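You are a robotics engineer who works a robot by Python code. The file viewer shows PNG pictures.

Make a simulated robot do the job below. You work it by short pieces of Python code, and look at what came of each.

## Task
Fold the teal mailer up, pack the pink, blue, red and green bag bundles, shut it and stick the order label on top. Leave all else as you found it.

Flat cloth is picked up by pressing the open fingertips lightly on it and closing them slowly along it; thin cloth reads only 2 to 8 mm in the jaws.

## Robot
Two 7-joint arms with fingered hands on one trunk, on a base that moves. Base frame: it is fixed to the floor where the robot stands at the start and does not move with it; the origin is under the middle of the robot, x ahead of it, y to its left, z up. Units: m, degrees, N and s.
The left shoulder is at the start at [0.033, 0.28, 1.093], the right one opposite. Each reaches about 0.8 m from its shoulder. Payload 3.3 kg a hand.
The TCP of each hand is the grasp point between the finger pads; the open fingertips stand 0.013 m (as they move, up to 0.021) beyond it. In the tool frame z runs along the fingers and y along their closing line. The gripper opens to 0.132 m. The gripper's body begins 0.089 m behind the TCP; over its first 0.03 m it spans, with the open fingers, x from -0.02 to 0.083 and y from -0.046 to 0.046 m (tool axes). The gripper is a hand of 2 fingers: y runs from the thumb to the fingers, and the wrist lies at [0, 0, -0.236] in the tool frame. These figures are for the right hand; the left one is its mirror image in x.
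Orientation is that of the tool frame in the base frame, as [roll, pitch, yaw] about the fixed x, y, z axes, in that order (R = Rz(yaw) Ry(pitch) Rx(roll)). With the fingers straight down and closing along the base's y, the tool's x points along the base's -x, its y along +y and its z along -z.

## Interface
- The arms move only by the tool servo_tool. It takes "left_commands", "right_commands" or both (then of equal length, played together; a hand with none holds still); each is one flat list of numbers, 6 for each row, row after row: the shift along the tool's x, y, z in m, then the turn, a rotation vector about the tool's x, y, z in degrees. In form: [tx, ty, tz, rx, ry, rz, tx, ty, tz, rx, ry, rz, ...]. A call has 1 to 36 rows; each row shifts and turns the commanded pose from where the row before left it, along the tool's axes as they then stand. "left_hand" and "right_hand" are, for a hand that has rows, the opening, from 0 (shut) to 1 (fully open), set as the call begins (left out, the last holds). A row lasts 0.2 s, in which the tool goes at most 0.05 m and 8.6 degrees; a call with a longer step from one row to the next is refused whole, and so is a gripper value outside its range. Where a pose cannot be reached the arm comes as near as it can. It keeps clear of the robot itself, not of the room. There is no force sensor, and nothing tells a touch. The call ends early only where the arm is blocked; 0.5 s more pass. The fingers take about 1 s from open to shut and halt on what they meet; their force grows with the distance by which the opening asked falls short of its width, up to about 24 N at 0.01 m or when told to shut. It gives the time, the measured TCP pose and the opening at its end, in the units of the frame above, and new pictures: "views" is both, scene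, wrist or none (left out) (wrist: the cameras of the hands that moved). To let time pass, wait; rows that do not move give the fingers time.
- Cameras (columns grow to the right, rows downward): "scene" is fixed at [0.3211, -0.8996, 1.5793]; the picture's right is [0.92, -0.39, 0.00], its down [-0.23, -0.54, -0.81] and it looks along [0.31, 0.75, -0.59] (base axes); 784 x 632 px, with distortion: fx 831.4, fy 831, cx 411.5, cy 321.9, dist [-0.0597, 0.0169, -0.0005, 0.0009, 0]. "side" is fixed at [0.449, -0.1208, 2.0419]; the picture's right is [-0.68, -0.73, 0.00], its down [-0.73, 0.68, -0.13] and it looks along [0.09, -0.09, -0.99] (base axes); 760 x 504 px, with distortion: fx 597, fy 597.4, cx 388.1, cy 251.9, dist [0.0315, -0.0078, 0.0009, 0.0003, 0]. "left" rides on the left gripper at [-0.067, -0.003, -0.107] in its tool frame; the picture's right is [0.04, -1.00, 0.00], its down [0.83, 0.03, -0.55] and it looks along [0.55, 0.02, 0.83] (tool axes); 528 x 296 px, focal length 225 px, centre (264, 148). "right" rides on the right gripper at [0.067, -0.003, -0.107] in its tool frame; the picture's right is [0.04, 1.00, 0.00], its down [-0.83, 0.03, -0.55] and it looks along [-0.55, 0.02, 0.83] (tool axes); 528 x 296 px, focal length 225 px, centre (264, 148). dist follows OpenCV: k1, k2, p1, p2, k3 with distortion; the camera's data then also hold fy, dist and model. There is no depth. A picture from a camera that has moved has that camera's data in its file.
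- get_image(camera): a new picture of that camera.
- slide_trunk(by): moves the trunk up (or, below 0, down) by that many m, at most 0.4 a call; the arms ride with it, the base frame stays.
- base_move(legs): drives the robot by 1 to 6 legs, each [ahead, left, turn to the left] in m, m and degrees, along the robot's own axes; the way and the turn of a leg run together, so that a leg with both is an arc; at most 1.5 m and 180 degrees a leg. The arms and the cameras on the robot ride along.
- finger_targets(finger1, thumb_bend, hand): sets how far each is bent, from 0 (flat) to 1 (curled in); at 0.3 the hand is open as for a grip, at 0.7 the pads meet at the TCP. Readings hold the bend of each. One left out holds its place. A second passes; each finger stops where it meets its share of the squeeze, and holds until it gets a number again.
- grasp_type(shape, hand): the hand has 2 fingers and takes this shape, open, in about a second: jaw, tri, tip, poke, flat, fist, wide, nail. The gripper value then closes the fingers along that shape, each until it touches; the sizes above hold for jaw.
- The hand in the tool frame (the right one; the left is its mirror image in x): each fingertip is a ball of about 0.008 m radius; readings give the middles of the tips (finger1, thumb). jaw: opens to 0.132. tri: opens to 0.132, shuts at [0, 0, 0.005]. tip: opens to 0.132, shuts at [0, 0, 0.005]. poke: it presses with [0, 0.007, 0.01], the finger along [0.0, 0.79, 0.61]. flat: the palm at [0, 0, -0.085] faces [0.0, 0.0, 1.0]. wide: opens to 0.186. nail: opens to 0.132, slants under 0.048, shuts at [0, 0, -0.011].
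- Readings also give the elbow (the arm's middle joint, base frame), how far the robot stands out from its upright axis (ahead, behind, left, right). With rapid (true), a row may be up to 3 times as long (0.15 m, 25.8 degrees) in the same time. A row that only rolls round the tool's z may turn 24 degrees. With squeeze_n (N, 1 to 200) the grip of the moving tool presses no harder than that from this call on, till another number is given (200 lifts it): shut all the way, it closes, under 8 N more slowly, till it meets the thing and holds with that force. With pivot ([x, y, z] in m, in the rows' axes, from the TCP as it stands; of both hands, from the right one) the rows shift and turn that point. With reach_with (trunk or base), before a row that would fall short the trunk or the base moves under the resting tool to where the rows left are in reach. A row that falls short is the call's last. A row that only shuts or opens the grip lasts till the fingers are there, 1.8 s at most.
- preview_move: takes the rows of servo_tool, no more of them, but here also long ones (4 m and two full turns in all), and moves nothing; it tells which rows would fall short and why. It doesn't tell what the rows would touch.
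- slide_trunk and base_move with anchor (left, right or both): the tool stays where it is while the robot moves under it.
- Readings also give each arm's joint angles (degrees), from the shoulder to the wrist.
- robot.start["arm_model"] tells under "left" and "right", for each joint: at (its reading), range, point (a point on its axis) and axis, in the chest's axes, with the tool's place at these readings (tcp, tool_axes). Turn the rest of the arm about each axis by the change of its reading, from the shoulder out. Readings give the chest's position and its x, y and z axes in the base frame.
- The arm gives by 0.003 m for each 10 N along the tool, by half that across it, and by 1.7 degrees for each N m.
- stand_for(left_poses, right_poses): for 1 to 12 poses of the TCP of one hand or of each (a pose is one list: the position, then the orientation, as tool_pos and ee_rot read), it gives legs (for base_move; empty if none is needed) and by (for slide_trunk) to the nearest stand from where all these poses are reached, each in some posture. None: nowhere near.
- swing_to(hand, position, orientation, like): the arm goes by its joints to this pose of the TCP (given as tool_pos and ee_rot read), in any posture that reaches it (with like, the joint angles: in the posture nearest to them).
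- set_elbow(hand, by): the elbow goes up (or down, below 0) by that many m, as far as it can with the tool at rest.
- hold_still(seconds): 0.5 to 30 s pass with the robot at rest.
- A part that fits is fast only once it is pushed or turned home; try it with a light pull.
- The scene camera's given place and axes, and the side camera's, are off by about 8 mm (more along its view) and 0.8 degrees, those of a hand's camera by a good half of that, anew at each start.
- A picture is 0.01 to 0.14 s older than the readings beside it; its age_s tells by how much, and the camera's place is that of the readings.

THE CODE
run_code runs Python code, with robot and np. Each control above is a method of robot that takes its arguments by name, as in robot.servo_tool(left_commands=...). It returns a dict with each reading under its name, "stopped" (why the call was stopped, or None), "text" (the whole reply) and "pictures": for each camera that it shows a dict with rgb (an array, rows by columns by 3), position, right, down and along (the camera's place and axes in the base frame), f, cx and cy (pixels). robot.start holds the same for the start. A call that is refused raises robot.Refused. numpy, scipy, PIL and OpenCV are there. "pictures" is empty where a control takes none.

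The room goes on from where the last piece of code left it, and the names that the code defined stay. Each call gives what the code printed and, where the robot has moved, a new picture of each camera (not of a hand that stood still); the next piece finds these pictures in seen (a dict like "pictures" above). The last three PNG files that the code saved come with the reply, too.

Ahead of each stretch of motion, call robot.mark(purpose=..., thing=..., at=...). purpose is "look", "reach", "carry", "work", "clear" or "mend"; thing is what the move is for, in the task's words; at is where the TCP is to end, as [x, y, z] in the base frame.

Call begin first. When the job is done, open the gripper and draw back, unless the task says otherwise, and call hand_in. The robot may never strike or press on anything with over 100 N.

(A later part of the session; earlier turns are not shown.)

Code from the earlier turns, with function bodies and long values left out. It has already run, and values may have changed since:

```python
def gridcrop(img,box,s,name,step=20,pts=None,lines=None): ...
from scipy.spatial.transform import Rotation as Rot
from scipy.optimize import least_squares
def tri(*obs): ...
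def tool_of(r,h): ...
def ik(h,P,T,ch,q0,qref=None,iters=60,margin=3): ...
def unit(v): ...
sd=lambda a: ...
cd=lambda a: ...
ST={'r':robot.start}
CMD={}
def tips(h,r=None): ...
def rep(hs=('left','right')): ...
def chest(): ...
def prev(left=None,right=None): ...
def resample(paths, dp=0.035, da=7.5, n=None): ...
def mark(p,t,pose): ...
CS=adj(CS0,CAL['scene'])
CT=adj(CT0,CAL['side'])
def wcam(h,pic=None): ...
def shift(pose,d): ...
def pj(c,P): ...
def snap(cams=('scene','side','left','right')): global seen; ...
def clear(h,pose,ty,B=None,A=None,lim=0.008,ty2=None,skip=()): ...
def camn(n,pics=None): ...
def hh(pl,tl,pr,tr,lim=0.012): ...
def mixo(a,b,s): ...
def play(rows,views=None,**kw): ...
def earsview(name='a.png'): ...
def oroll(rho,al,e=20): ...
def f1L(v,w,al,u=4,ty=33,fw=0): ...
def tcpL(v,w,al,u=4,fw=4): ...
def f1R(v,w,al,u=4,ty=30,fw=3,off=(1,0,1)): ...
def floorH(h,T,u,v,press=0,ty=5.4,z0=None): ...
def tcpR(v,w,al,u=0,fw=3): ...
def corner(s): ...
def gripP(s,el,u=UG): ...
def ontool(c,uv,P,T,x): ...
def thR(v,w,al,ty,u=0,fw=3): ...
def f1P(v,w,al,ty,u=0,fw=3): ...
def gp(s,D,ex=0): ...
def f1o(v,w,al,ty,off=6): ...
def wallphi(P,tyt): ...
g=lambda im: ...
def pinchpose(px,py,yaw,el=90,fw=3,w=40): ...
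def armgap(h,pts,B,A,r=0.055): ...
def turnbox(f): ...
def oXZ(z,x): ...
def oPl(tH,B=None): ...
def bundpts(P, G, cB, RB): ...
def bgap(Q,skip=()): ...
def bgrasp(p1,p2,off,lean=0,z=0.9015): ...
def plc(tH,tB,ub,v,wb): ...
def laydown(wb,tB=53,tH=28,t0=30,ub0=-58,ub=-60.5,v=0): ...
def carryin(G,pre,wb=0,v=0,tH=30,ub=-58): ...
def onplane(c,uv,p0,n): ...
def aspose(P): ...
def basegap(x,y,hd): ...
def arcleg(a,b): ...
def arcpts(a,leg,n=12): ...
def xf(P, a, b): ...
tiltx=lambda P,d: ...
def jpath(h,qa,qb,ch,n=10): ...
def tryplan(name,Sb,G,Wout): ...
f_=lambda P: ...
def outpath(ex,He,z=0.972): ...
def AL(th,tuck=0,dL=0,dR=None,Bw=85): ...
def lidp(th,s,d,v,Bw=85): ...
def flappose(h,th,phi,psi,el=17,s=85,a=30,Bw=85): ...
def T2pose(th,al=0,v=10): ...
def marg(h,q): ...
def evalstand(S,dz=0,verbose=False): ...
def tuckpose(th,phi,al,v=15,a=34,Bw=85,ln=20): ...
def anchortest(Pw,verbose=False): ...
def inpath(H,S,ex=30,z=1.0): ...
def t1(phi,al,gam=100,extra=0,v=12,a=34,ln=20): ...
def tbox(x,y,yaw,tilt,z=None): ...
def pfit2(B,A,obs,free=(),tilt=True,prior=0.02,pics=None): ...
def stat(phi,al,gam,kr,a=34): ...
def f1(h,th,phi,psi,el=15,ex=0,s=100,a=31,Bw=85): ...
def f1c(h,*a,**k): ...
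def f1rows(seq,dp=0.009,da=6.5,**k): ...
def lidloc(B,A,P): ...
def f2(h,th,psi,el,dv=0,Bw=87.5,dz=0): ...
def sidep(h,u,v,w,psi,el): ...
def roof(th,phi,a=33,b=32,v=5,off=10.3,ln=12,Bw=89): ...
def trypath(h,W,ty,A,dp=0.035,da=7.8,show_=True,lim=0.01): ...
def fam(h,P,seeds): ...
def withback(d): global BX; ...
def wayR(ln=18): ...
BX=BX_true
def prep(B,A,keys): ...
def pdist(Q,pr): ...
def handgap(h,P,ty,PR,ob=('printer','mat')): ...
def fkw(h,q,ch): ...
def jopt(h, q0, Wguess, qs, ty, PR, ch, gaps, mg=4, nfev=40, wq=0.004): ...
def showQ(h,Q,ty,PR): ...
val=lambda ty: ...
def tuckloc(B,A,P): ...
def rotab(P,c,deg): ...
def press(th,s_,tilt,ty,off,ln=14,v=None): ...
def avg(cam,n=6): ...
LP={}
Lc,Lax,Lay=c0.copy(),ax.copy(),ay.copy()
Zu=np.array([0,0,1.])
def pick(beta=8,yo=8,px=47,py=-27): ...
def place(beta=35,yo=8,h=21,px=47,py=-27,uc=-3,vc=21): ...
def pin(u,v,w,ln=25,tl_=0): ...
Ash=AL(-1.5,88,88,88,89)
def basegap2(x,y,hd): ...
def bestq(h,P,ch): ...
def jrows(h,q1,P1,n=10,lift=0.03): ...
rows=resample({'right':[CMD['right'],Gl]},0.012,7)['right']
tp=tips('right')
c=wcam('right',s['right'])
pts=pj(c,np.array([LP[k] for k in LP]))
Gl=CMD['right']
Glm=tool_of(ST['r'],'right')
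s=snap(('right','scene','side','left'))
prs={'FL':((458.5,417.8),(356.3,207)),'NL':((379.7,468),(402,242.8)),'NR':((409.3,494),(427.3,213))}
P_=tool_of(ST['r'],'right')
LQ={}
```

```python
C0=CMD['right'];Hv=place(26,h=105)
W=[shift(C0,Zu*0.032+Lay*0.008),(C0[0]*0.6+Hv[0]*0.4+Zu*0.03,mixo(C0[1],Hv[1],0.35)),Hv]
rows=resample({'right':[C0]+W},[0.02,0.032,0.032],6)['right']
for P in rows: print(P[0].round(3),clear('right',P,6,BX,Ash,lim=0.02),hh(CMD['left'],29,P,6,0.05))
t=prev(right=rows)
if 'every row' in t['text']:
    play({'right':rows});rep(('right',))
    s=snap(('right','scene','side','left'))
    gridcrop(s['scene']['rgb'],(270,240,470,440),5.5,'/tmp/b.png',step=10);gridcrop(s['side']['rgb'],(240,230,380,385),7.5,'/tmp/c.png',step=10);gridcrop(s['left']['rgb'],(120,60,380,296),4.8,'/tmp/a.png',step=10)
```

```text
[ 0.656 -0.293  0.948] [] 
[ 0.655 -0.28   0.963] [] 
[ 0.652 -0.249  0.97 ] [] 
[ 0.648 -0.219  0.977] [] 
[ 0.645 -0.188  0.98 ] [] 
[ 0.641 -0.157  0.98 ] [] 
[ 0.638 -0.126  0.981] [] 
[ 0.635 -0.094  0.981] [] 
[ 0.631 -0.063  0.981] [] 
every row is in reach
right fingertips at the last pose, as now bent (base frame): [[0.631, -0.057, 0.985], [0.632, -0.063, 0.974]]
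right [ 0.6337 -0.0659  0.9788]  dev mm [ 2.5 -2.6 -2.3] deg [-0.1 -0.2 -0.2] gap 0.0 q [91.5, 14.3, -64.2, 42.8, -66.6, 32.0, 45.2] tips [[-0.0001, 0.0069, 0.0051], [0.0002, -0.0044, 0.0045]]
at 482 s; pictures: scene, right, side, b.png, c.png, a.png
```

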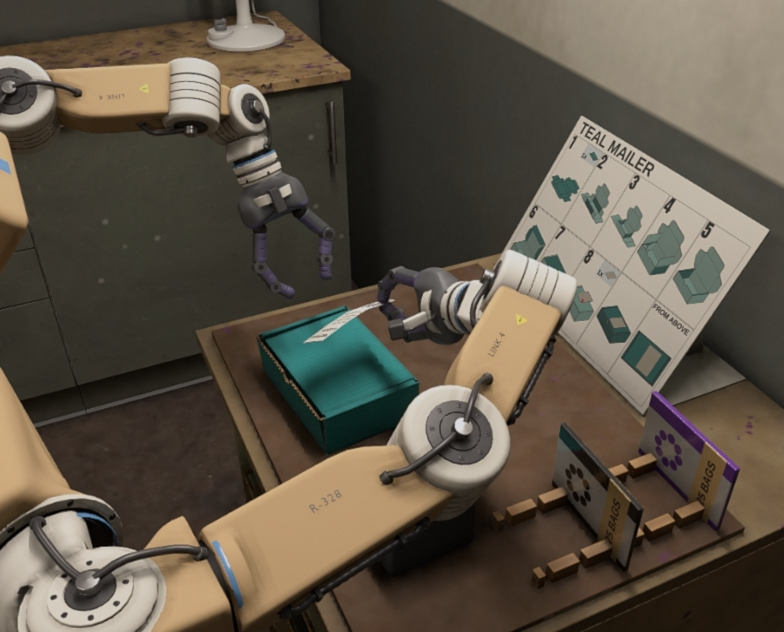

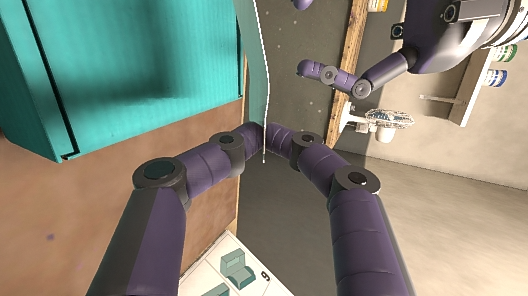

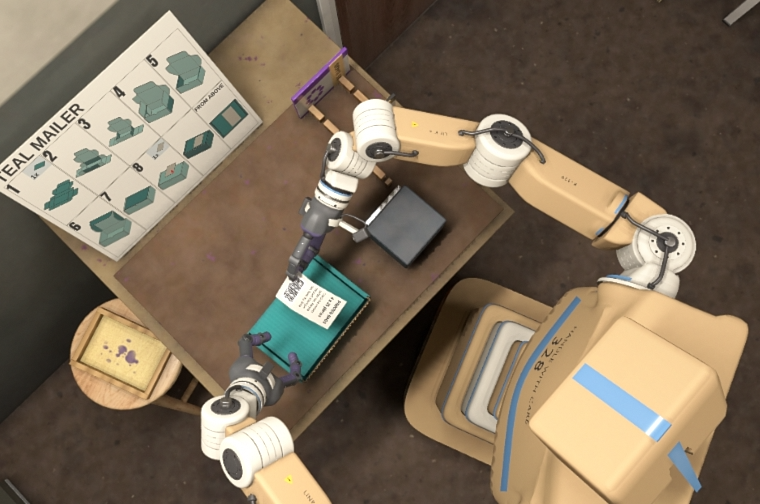

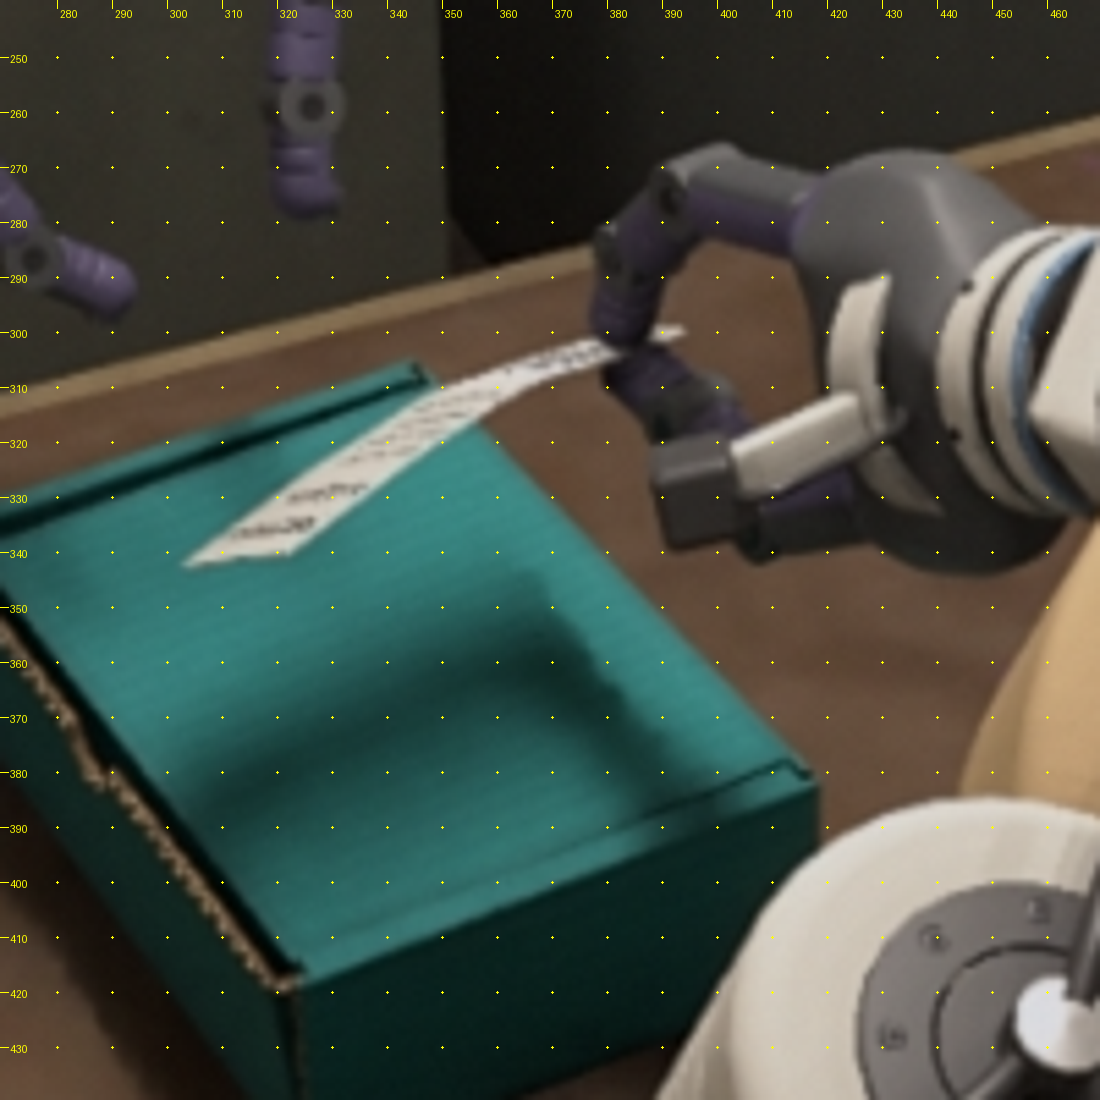

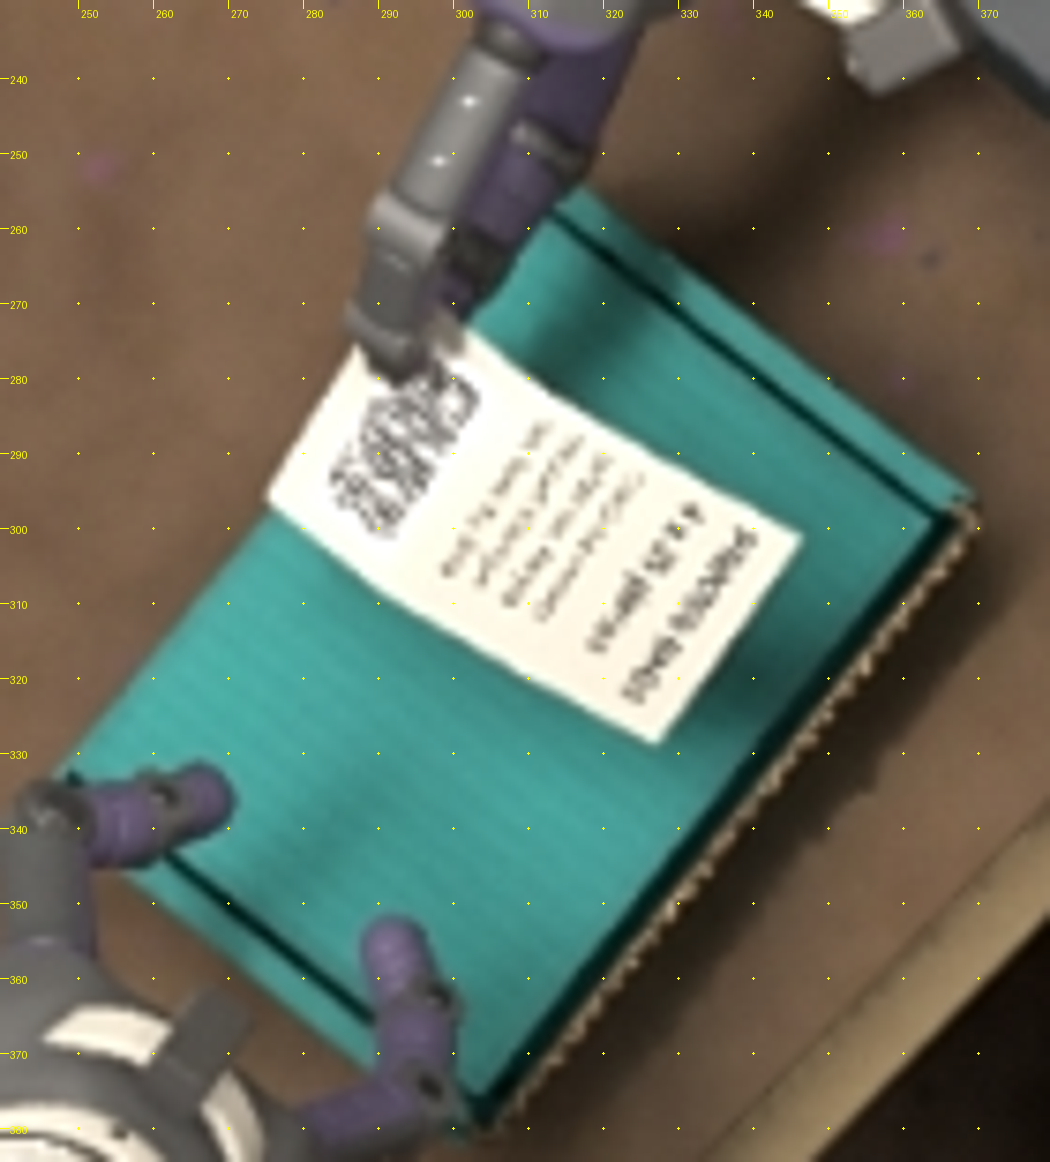

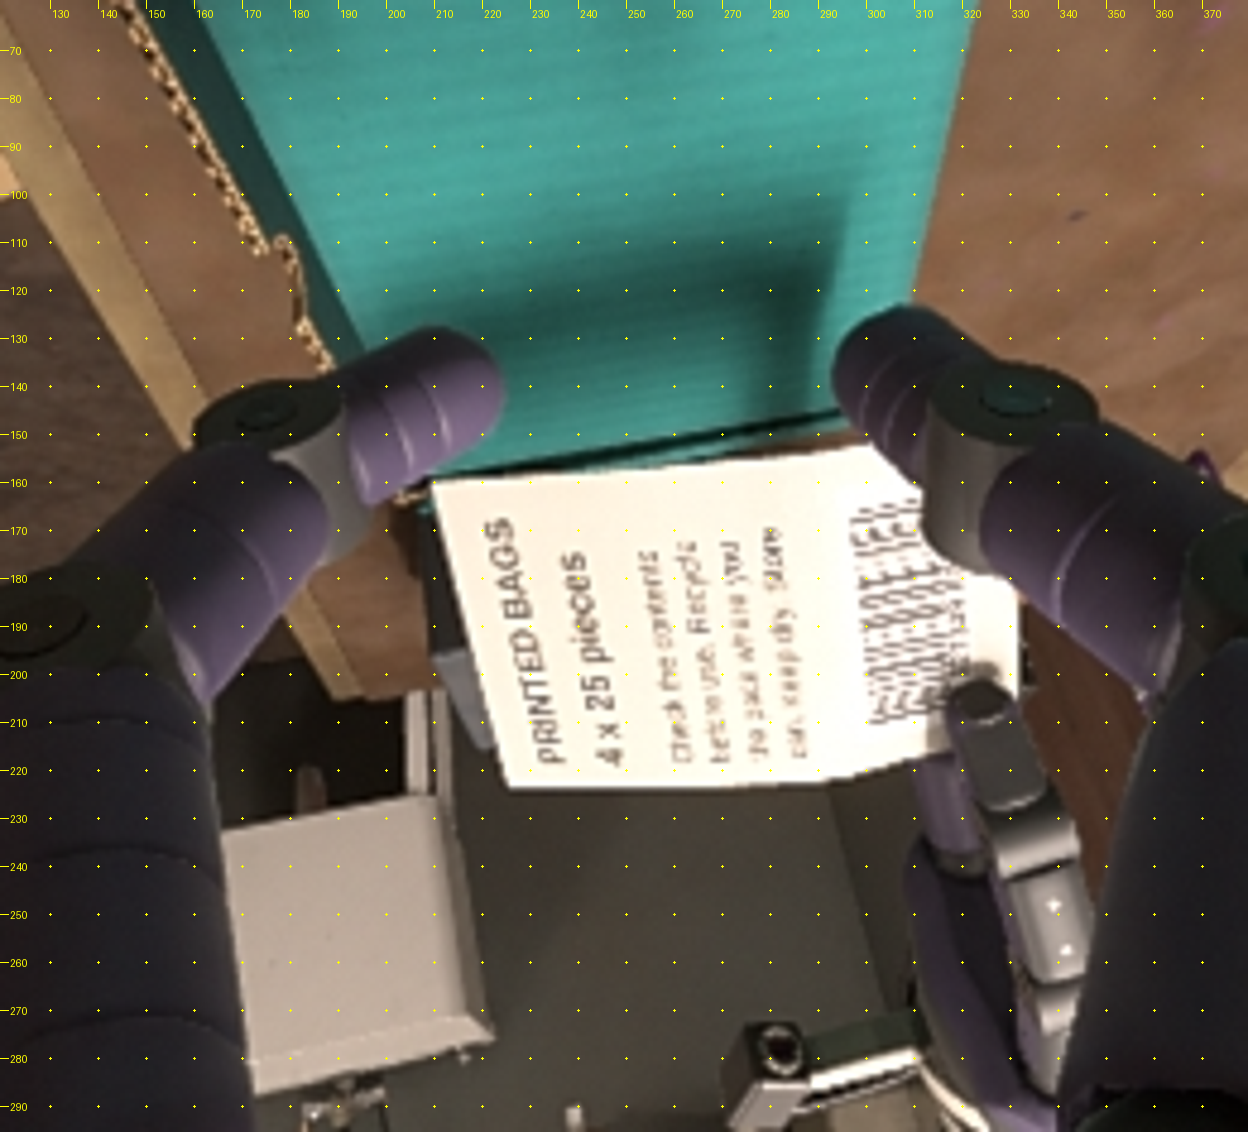

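```python
LW=38.7
def labpts(x,L1=38.3):
    # x: pos(3, mm) of far-right corner, rotvec(3), bend1, bend2 ; label axes: a = toward the near end, b = toward the left, n = up
    R_=Rot.from_rotvec(x[3:6]).as_matrix();a,b,n=R_[:,0],R_[:,1],-R_[:,2];o=x[:3];out={'FR':o,'FL':o+b*2*LW}
    for nm,Ls,an in (('1',L1,0),('2',(115-L1)/2,x[6]),('N',(115-L1)/2,x[6]+x[7])):
        o=o+(a*cd(an)-n*sd(an))*Ls;out[nm+'R']=o;out[nm+'L']=o+b*2*LW
    return {k:v/1000 for k,v in out.items()}
def labfit(obs,x0,pics):
    cams={c:camn(c,pics) for c in set(o[0] for o in obs)}
    def f(x):
        Pn=labpts(x);return np.r_[np.concatenate([pj(cams[c],Pn[k][None])[0]-uv for c,k,uv in obs]),(x[6:]-x0[6:])*0.05]
    r=least_squares(f,x0,x_scale=[1,1,1,.01,.01,.01,1,1]);print('res',r.fun.round(1),'bends',r.x[6:].round(1));return r.x
a_=BX.d(1,0,0);b_=unit(BX.d(0,-cd(36),-sd(36)));R_=np.column_stack([a_,b_,np.cross(a_,b_)]);print(R_[:,2])
x0=np.r_[BX.p(-60,58,175)*1000,Rot.from_matrix(R_).as_rotvec(),20,3]
obsL=[('scene','NL',(302.3,342.6)),('scene','NR',(322.5,340.3)),('scene','FR',(394.5,299.7)),('side','FL',(275,296.5)),('side','NL',(327,329)),('side','NR',(346.7,301)),('left','NL',(209.3,160)),('left','NR',(225.5,223.7)),('left','1R',(293,222.3)),('right','FR',(263.5,162.5))]
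xl=labfit(obsL,x0,s);Pn=labpts(xl);P_=tool_of(ST['r'],'right')
for k,P in Pn.items(): print(k,BX.loc(P).round(1),'tool',((P-P_[0])@P_[1]*1000).round(1))
print('pinch',BX.loc(tips('right').mean(0)).round(1))
ordr=['FR','1R','2R','NR','NL','2L','1L','FL','FR'];Ln=np.array([Pn[k] for k in ordr])
gridcrop(s['left']['rgb'],(180,120,380,260),6,'/tmp/a.png',step=0,lines=[pj(camn('left',s),Ln)]);gridcrop(g(s['right']['rgb']),(200,0,330,180),6,'/tmp/b.png',step=0,lines=[pj(camn('right',s),Ln)]);gridcrop(s['side']['rgb'],(260,255,360,340),10,'/tmp/c.png',step=0,lines=[pj(CT,Ln)])
```

```text
[ 0.0916 -0.5806 -0.809 ]
res [-0.1 -1.2 -1.6  0.7 -0.  -1.2  1.1 -1.5  0.4 -0.5  1.7 -0.4  0.7  0.4  0.5 -0.5  2.7 -0.5 -0.3 -1.5 -1.1  1.1] bends [-2.1 25.2]
FR [-59.4  61.3 176. ] tool [ -5.1   2.4 -12.4]
FL [-61.1  -3.1 133.1] tool [-17.2  -7.8  63.3]
1R [-21.2  61.9 173.5] tool [32.7 -0.  -6.7]
1L [-22.9  -2.5 130.6] tool [ 20.6 -10.2  69. ]
2R [ 17.2  61.8 172.1] tool [70.6 -1.1 -0.8]
2L [ 15.4  -2.6 129.2] tool [ 58.5 -11.3  74.9]
NR [ 51.4  70.7 157.4] tool [104.7 -18.2   2.3]
NL [ 49.6   6.3 114.4] tool [ 92.7 -28.4  78.1]
pinch [-51.9  47.1 167.7]
at 482 s; pictures: a.png, b.png, c.png
```

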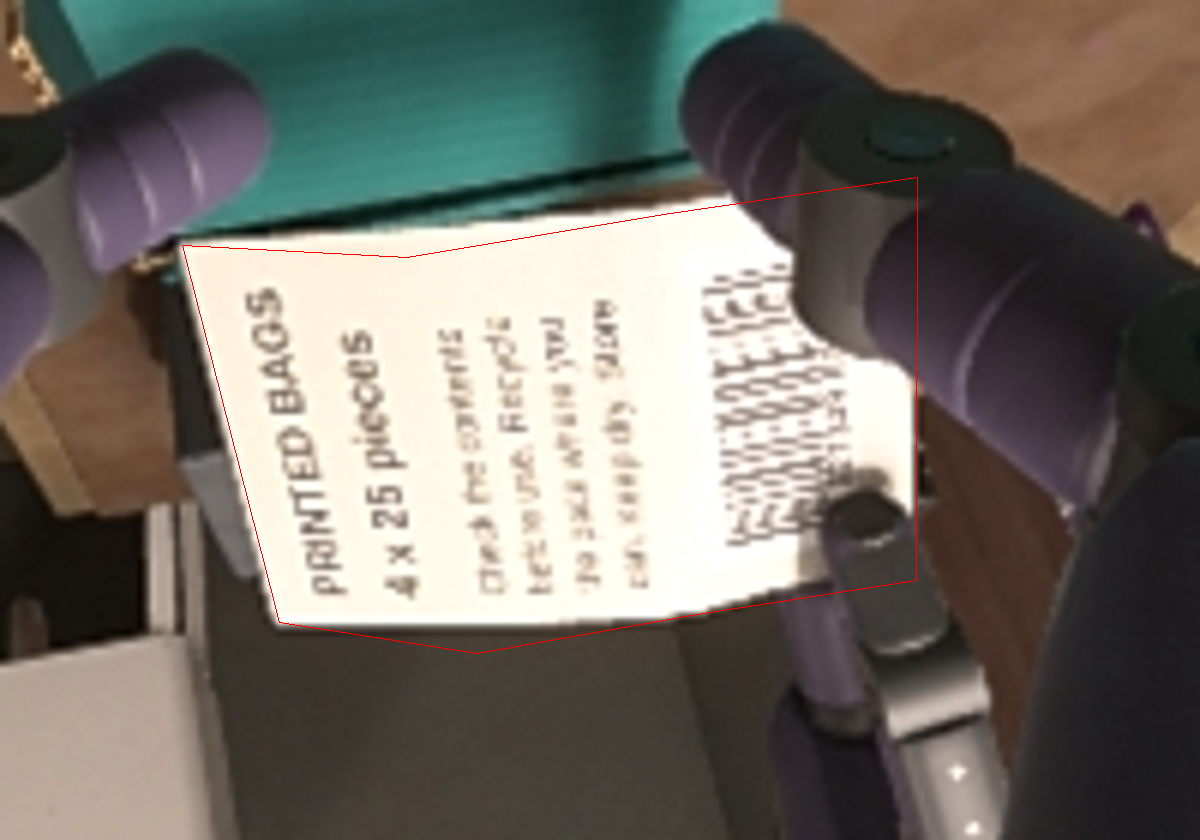

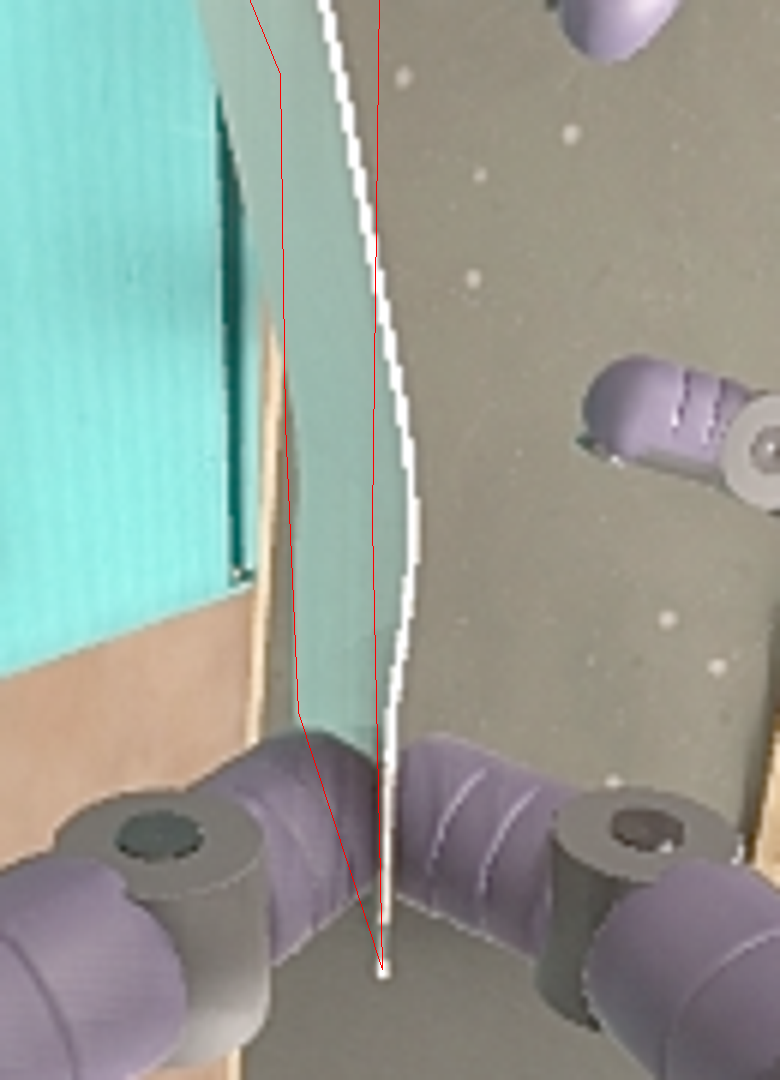

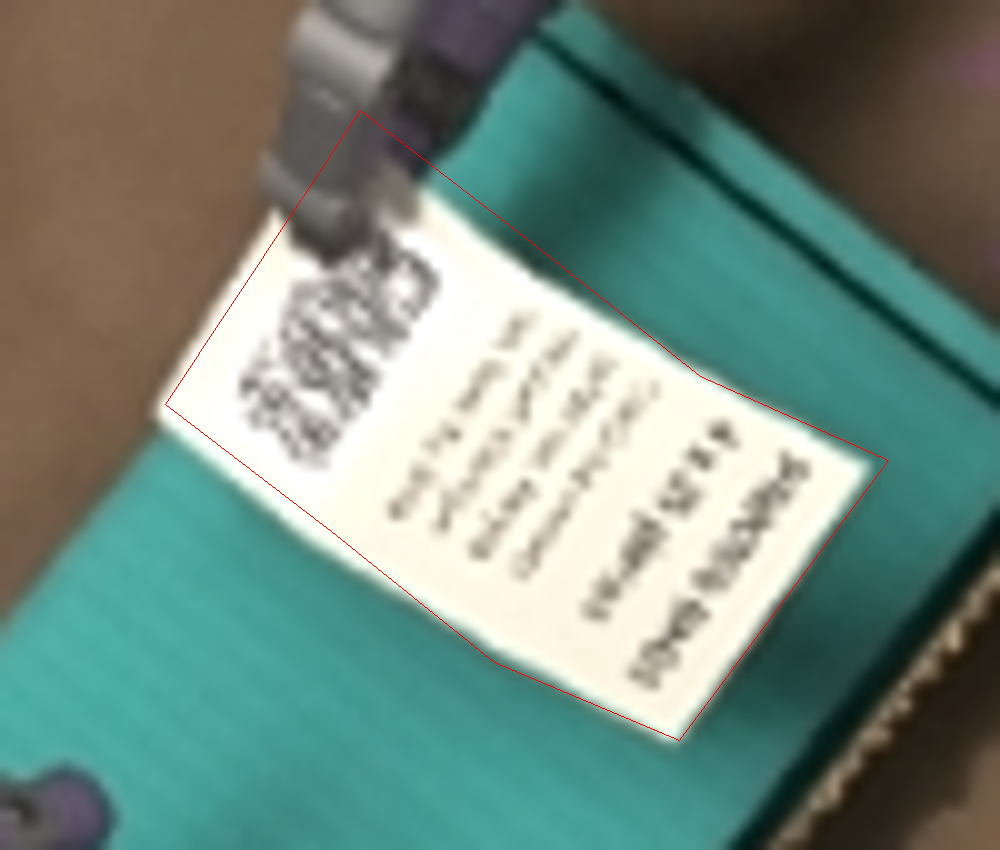

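```python
obsL2=obsL+[('right','1R',(269.8,86)),('side','1L',(290,309)),('scene','1R',(366,310.5))]
def labfit(obs,x0,pics,w2=0.3):
    cams={c:camn(c,pics) for c in set(o[0] for o in obs)}
    def f(x):
        Pn=labpts(x);return np.r_[np.concatenate([pj(cams[c],Pn[k][None])[0]-uv for c,k,uv in obs]),(x[6:]-x0[6:])*[0.05,w2]]
    r=least_squares(f,x0,x_scale=[1,1,1,.01,.01,.01,1,1]);print('res',r.fun.round(1),'bends',r.x[6:].round(1));return r.x
xl=labfit(obsL2,x0,s);Pn=labpts(xl)
for k,P in Pn.items(): print(k,BX.loc(P).round(1),'tool',((P-P_[0])@P_[1]*1000).round(1))
Rl=Rot.from_rotvec(xl[3:6]).as_matrix();print((BX.R.T@Rl).round(3))
pin_=tips('right').mean(0);print('pinch in label',((pin_-Pn['FR'])@Rl*1000).round(1))
Ln=np.array([Pn[k] for k in ordr])
gridcrop(s['left']['rgb'],(180,120,380,260),6,'/tmp/a.png',step=0,lines=[pj(camn('left',s),Ln)]);gridcrop(g(s['right']['rgb']),(200,0,330,180),6,'/tmp/b.png',step=0,lines=[pj(camn('right',s),Ln)])
# lid outline from the fixed cameras
gridcrop(avg('side'),(240,245,380,390),7.5,'/tmp/c.png',step=10,lines=[pj(CT,np.array([BX.p(u,v,64) for u,v in ((-70,92.5),(65,92.5),(65,-92.5),(-70,-92.5),(-70,92.5))])),pj(CT,np.array([BX.p(u,v,64) for u,v in ((-60,59.5),(55,59.5),(55,-18),(-60,-18),(-60,59.5))]))])
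```

```text
res [-0.7 -1.  -2.3  1.4 -0.1 -1.2  0.8 -1.4  0.5 -0.   1.9  0.  -0.1 -0.3 -0.4 -1.2  3.5  1.5 -0.3 -1.7 -1.3  0.6  1.5 -0.4  1.7 -3.7 -0.2  0.3] bends [16.   3.9]
FR [-59.4  61.1 175.9] tool [ -5.1   2.5 -12.2]
FL [-61.4  -3.6 133.4] tool [-17.5  -7.3  63.6]
1R [-21.1  59.8 176. ] tool [32.6  3.2 -5.9]
1L [-23.1  -4.8 133.5] tool [20.3 -6.6 69.9]
2R [ 16.   64.4 167.3] tool [69.4 -6.6 -1.2]
2L [ 13.9  -0.3 124.7] tool [ 57.1 -16.4  74.6]
NR [ 52.3  70.3 156.5] tool [105.5 -18.9   3.1]
NL [ 50.2   5.7 113.9] tool [ 93.1 -28.6  78.9]
[[ 0.999 -0.026  0.02 ]
 [-0.033 -0.835  0.549]
 [ 0.002 -0.55  -0.835]]
pinch in label [ 7.9 15.9 -0.6]
at 482 s; pictures: a.png, b.png, c.png
```

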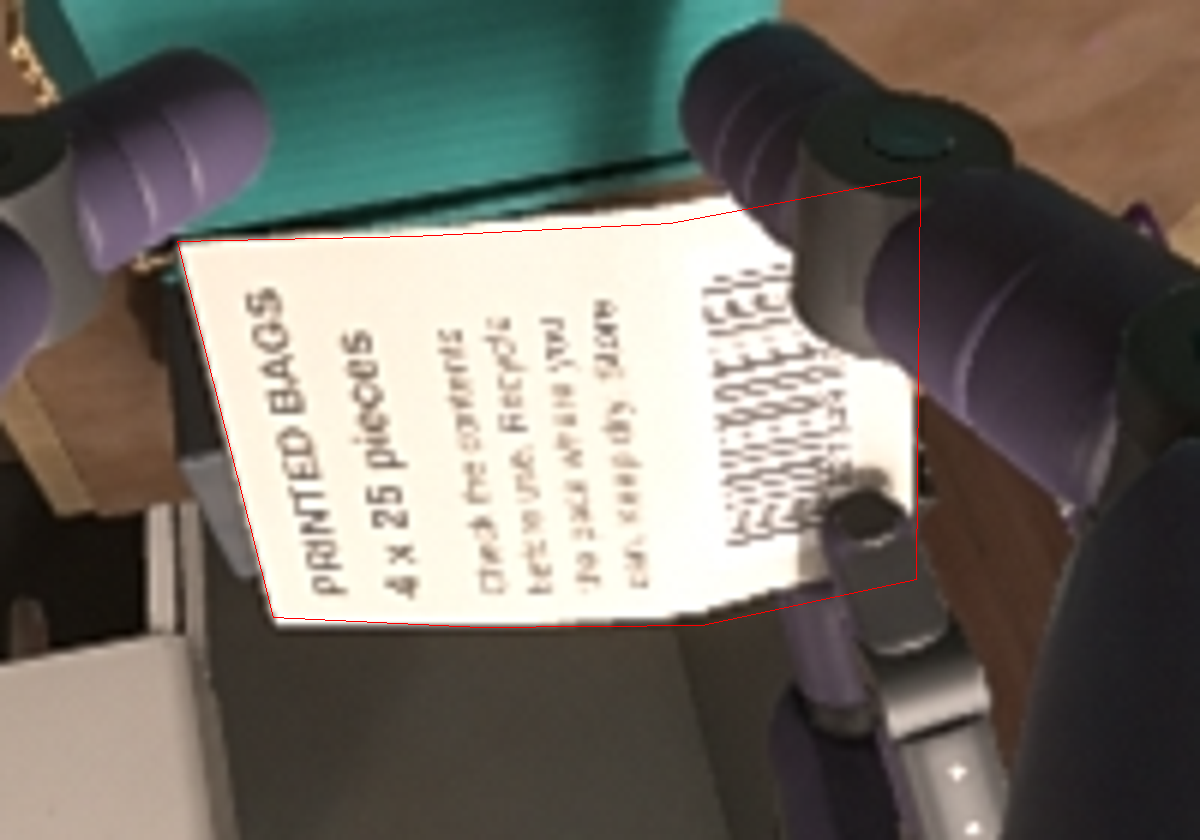

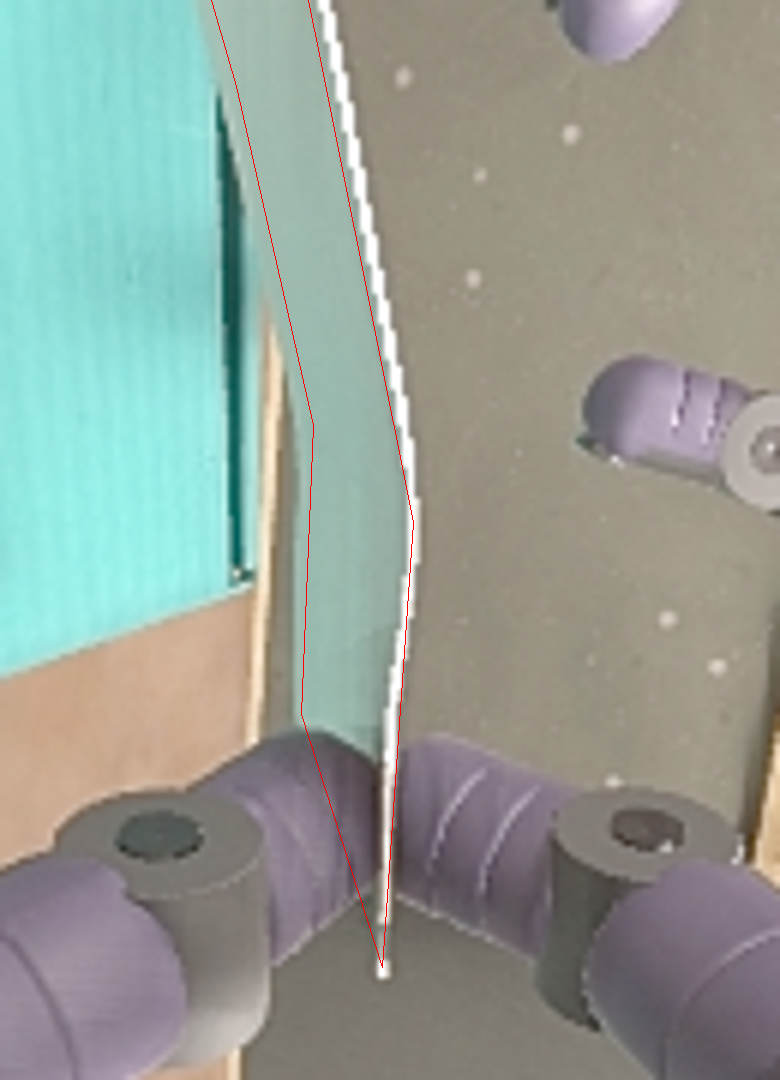

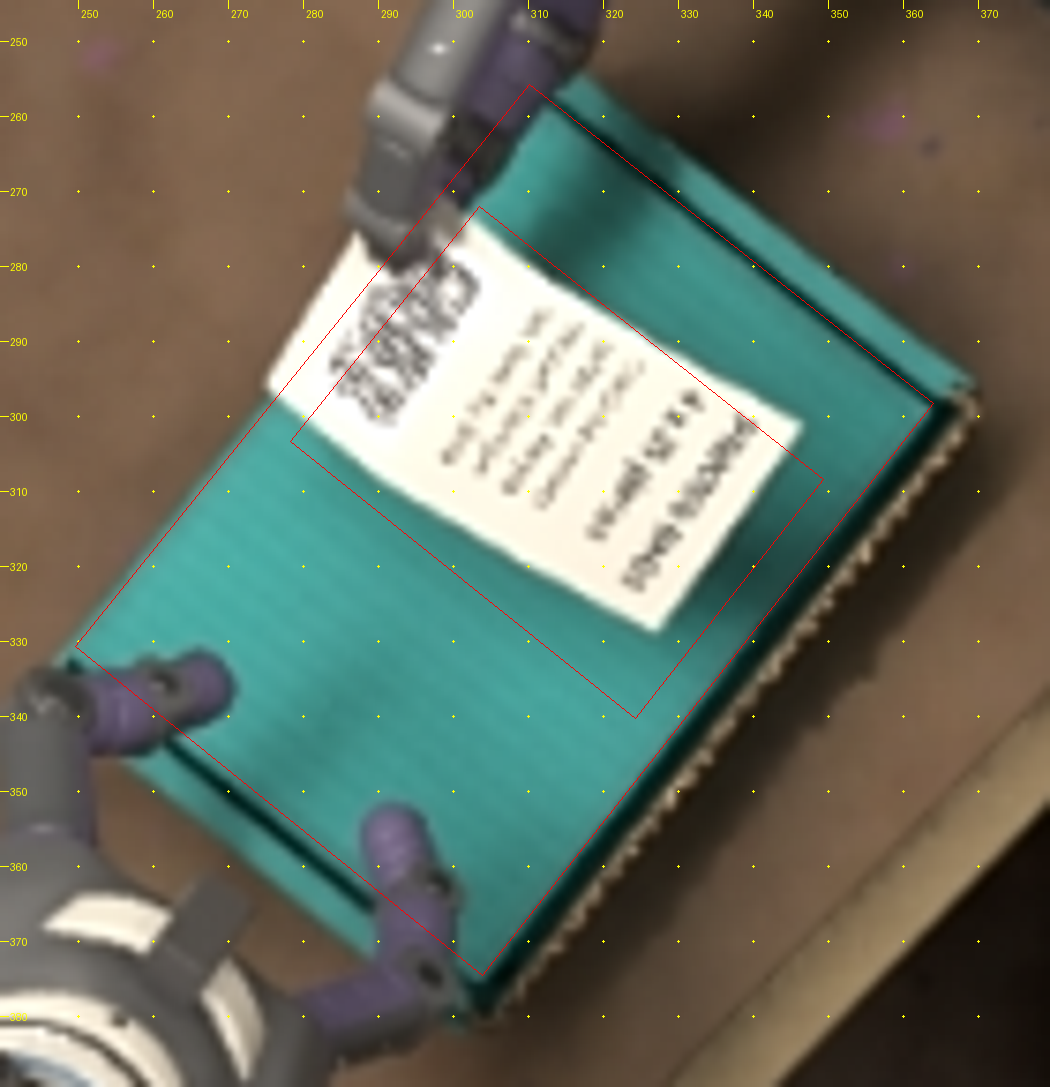

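```python
sc=avg('scene');sdv=avg('side')
gridcrop(g(sc),(250,295,360,350),10,'/tmp/a.png',step=10);gridcrop(g(sc),(305,368,428,430),9.5,'/tmp/b.png',step=10);gridcrop(g(sdv),(290,285,378,388),10,'/tmp/c.png',step=10)
```

```text
at 482 s; pictures: a.png, b.png, c.png
```

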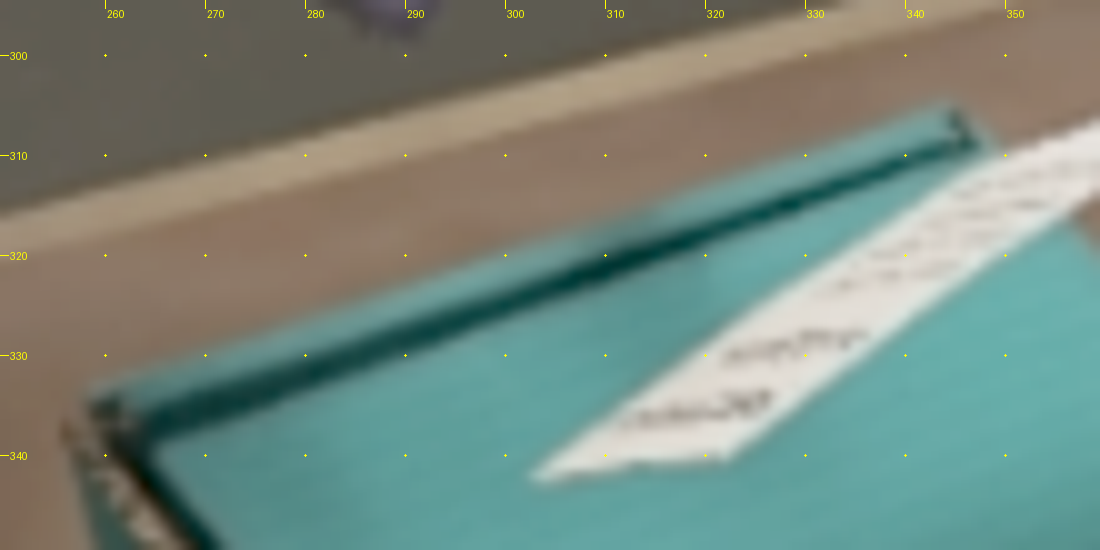

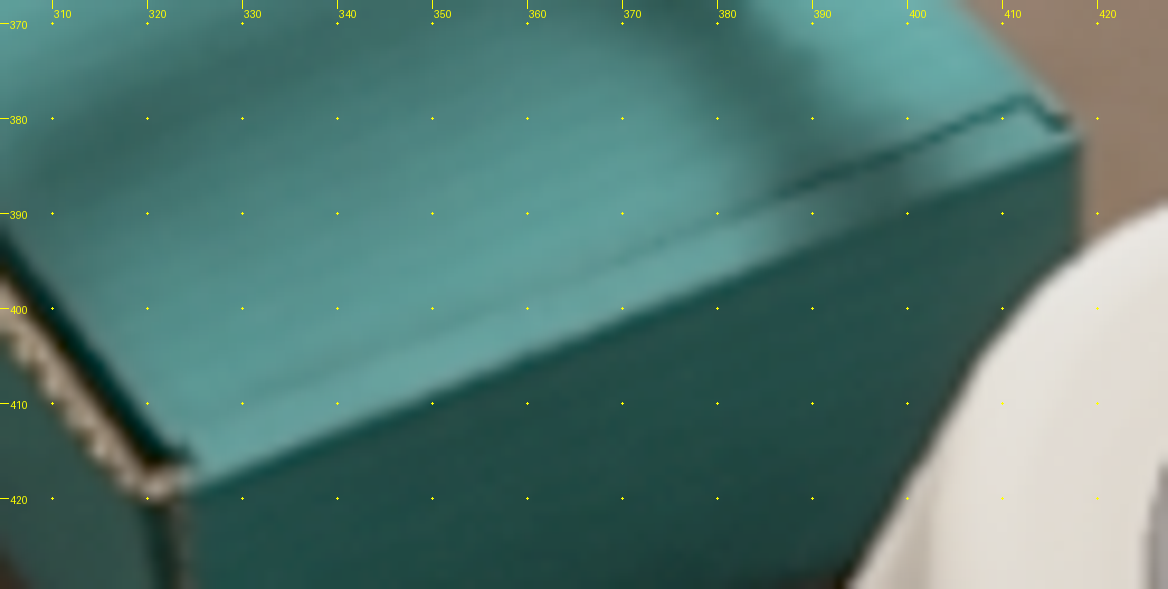

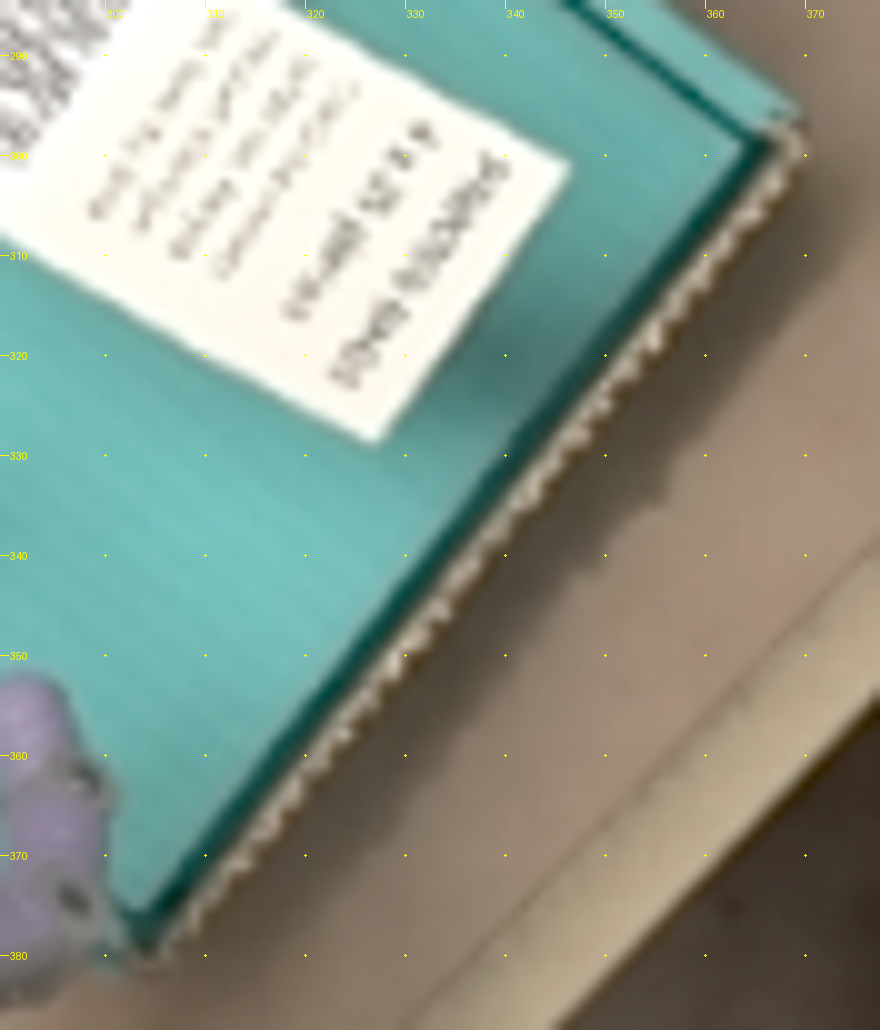

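```python
cl=camn('left',s)
for nm,ob in {'lid FL':[(CS,(264,339.7)),(CT,(303.5,376.3))],'lid FR':[(CS,(322.8,413.2)),(CT,(364,299))],'wall FR':[(CS,(324.5,419.3)),(CT,(369.7,295.5))],'lid BR':[(CS,(412,377.5)),(CT,(310.5,257.3))],'lid BL':[(CS,(347,309.5)),(CT,(250,332.8))]}.items():
    P,e=tri(*ob);print(nm,BX.loc(P).round(1),round(e*1000,1))
Rt=P_[1].T@Rl;FLt=(Pn['FL']-P_[0])@P_[1];pint=(pin_-P_[0])@P_[1];dpl=(pin_-Pn['FL'])@Rl
def labR(lam):
    a=unit(BX.d(1,0,-0.02));b=BX.d(0,-cd(lam),-sd(lam));b=unit(b-a*(a@b));return np.column_stack([a,b,np.cross(a,b)])
TFL=np.array([-59.5,-19.2,64.8])
def lay(lam,rel=0,up=0):
    # label tilted lam about its left edge; hand tilted rel degrees more than the label; up: mm off the lid along the label's normal
    R_=labR(lam);T=labR(lam+rel)@Rt.T;pp=BX.p(*TFL)+R_@dpl-R_[:,2]*up/1000
    return (pp-T@pint,T)
for a in [(33,0,34),(33,0,20),(33,0,0),(27,9,0),(21,19,0)]:
    P=lay(*a);print(a,BX.loc(P[0]).round(1),'beta %.1f'%np.degrees(np.arcsin(-P[1][2,2])),clear('right',P,5.6,BX,Ash,lim=0.008),ik('right',*P,chest(),ST['r']['right_joint angles'])[0].round(0))
```

```text
lid FL [ 65.9 -96.3  57.5] 0.2
lid FR [65.7 91.5 61.2] 0.1
wall FR [ 69.9 103.8  62.3] 0.5
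lid BR [-68.   90.7  62.1] 0.1
lid BL [-67.7 -95.2  62.3] 0.6
(33, 0, 34) [-51.2  18.3 128.1] beta 25.7 [] [ 92.  11. -85.  43. -45.  43.  57.]
(33, 0, 20) [-51.5  25.9 116.4] beta 25.7 [] [ 90.  12. -84.  44. -45.  43.  55.]
(33, 0, 0) [-51.8  36.8  99.6] beta 25.7 [] [ 88.  14. -83.  45. -46.  42.  52.]
(27, 9, 0) [-51.9  40.   94.3] beta 28.7 [] [ 90.  13. -86.  44. -47.  42.  54.]
(21, 19, 0) [-52.   42.6  88.8] beta 32.6 ['iL/tmid 8'] [ 92.  12. -90.  43. -47.  43.  56.]
at 482 s; pictures: none, as the robot has not moved
```

```python
TFL=np.array([-59,-20,64.8]);corR=np.array([-0.002,0.002,0.001])
rows=resample({'right':[CMD['right'],shift(lay(33,0,34),corR)]},0.02,6)['right']
play({'right':rows});rep(('right',))
s=snap(('right','scene','side','left'));P2=tool_of(ST['r'],'right')
Ln2=P2[0]+((Ln-P_[0])@P_[1])@P2[1].T;print(BX.loc(Ln2).round(1))
tgt=np.array([BX.p(u,v,w) for u,v,w in ((-59,57.4,62),(56,57.4,59.7),(56,-20,59.7),(-59,-20,62),(-59,57.4,62))])
gridcrop(s['side']['rgb'],(240,245,380,390),7.5,'/tmp/c.png',step=0,lines=[pj(CT,tgt),pj(CT,Ln2)]);gridcrop(s['scene']['rgb'],(250,290,440,430),6,'/tmp/b.png',step=0,lines=[pj(CS,tgt),pj(CS,Ln2)]);gridcrop(s['left']['rgb'],(140,40,380,220),5,'/tmp/a.png',step=0,lines=[pj(camn('left',s),tgt+[0,0,0.002]),pj(camn('left',s),Ln2)])
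```

```text
right [ 0.6247 -0.0315  0.9396]  dev mm [ 0.3 -1.3  0.4] deg [-0.  -0.1  0. ] gap 0.0 q [91.2, 5.8, -74.2, 31.3, -59.2, 39.8, 41.9] tips [[-0.0001, 0.0069, 0.0051], [0.0002, -0.0044, 0.0045]]
[[-56.   25.5 136.8]
 [-17.7  25.5 136. ]
 [ 19.   31.2 126.4]
 [ 54.8  38.3 114.7]
 [ 53.9 -26.5  72.5]
 [ 18.1 -33.7  84.2]
 [-18.6 -39.4  93.8]
 [-56.9 -39.4  94.7]
 [-56.   25.5 136.8]]
at 483 s; pictures: scene, right, side, c.png, b.png, a.png
```

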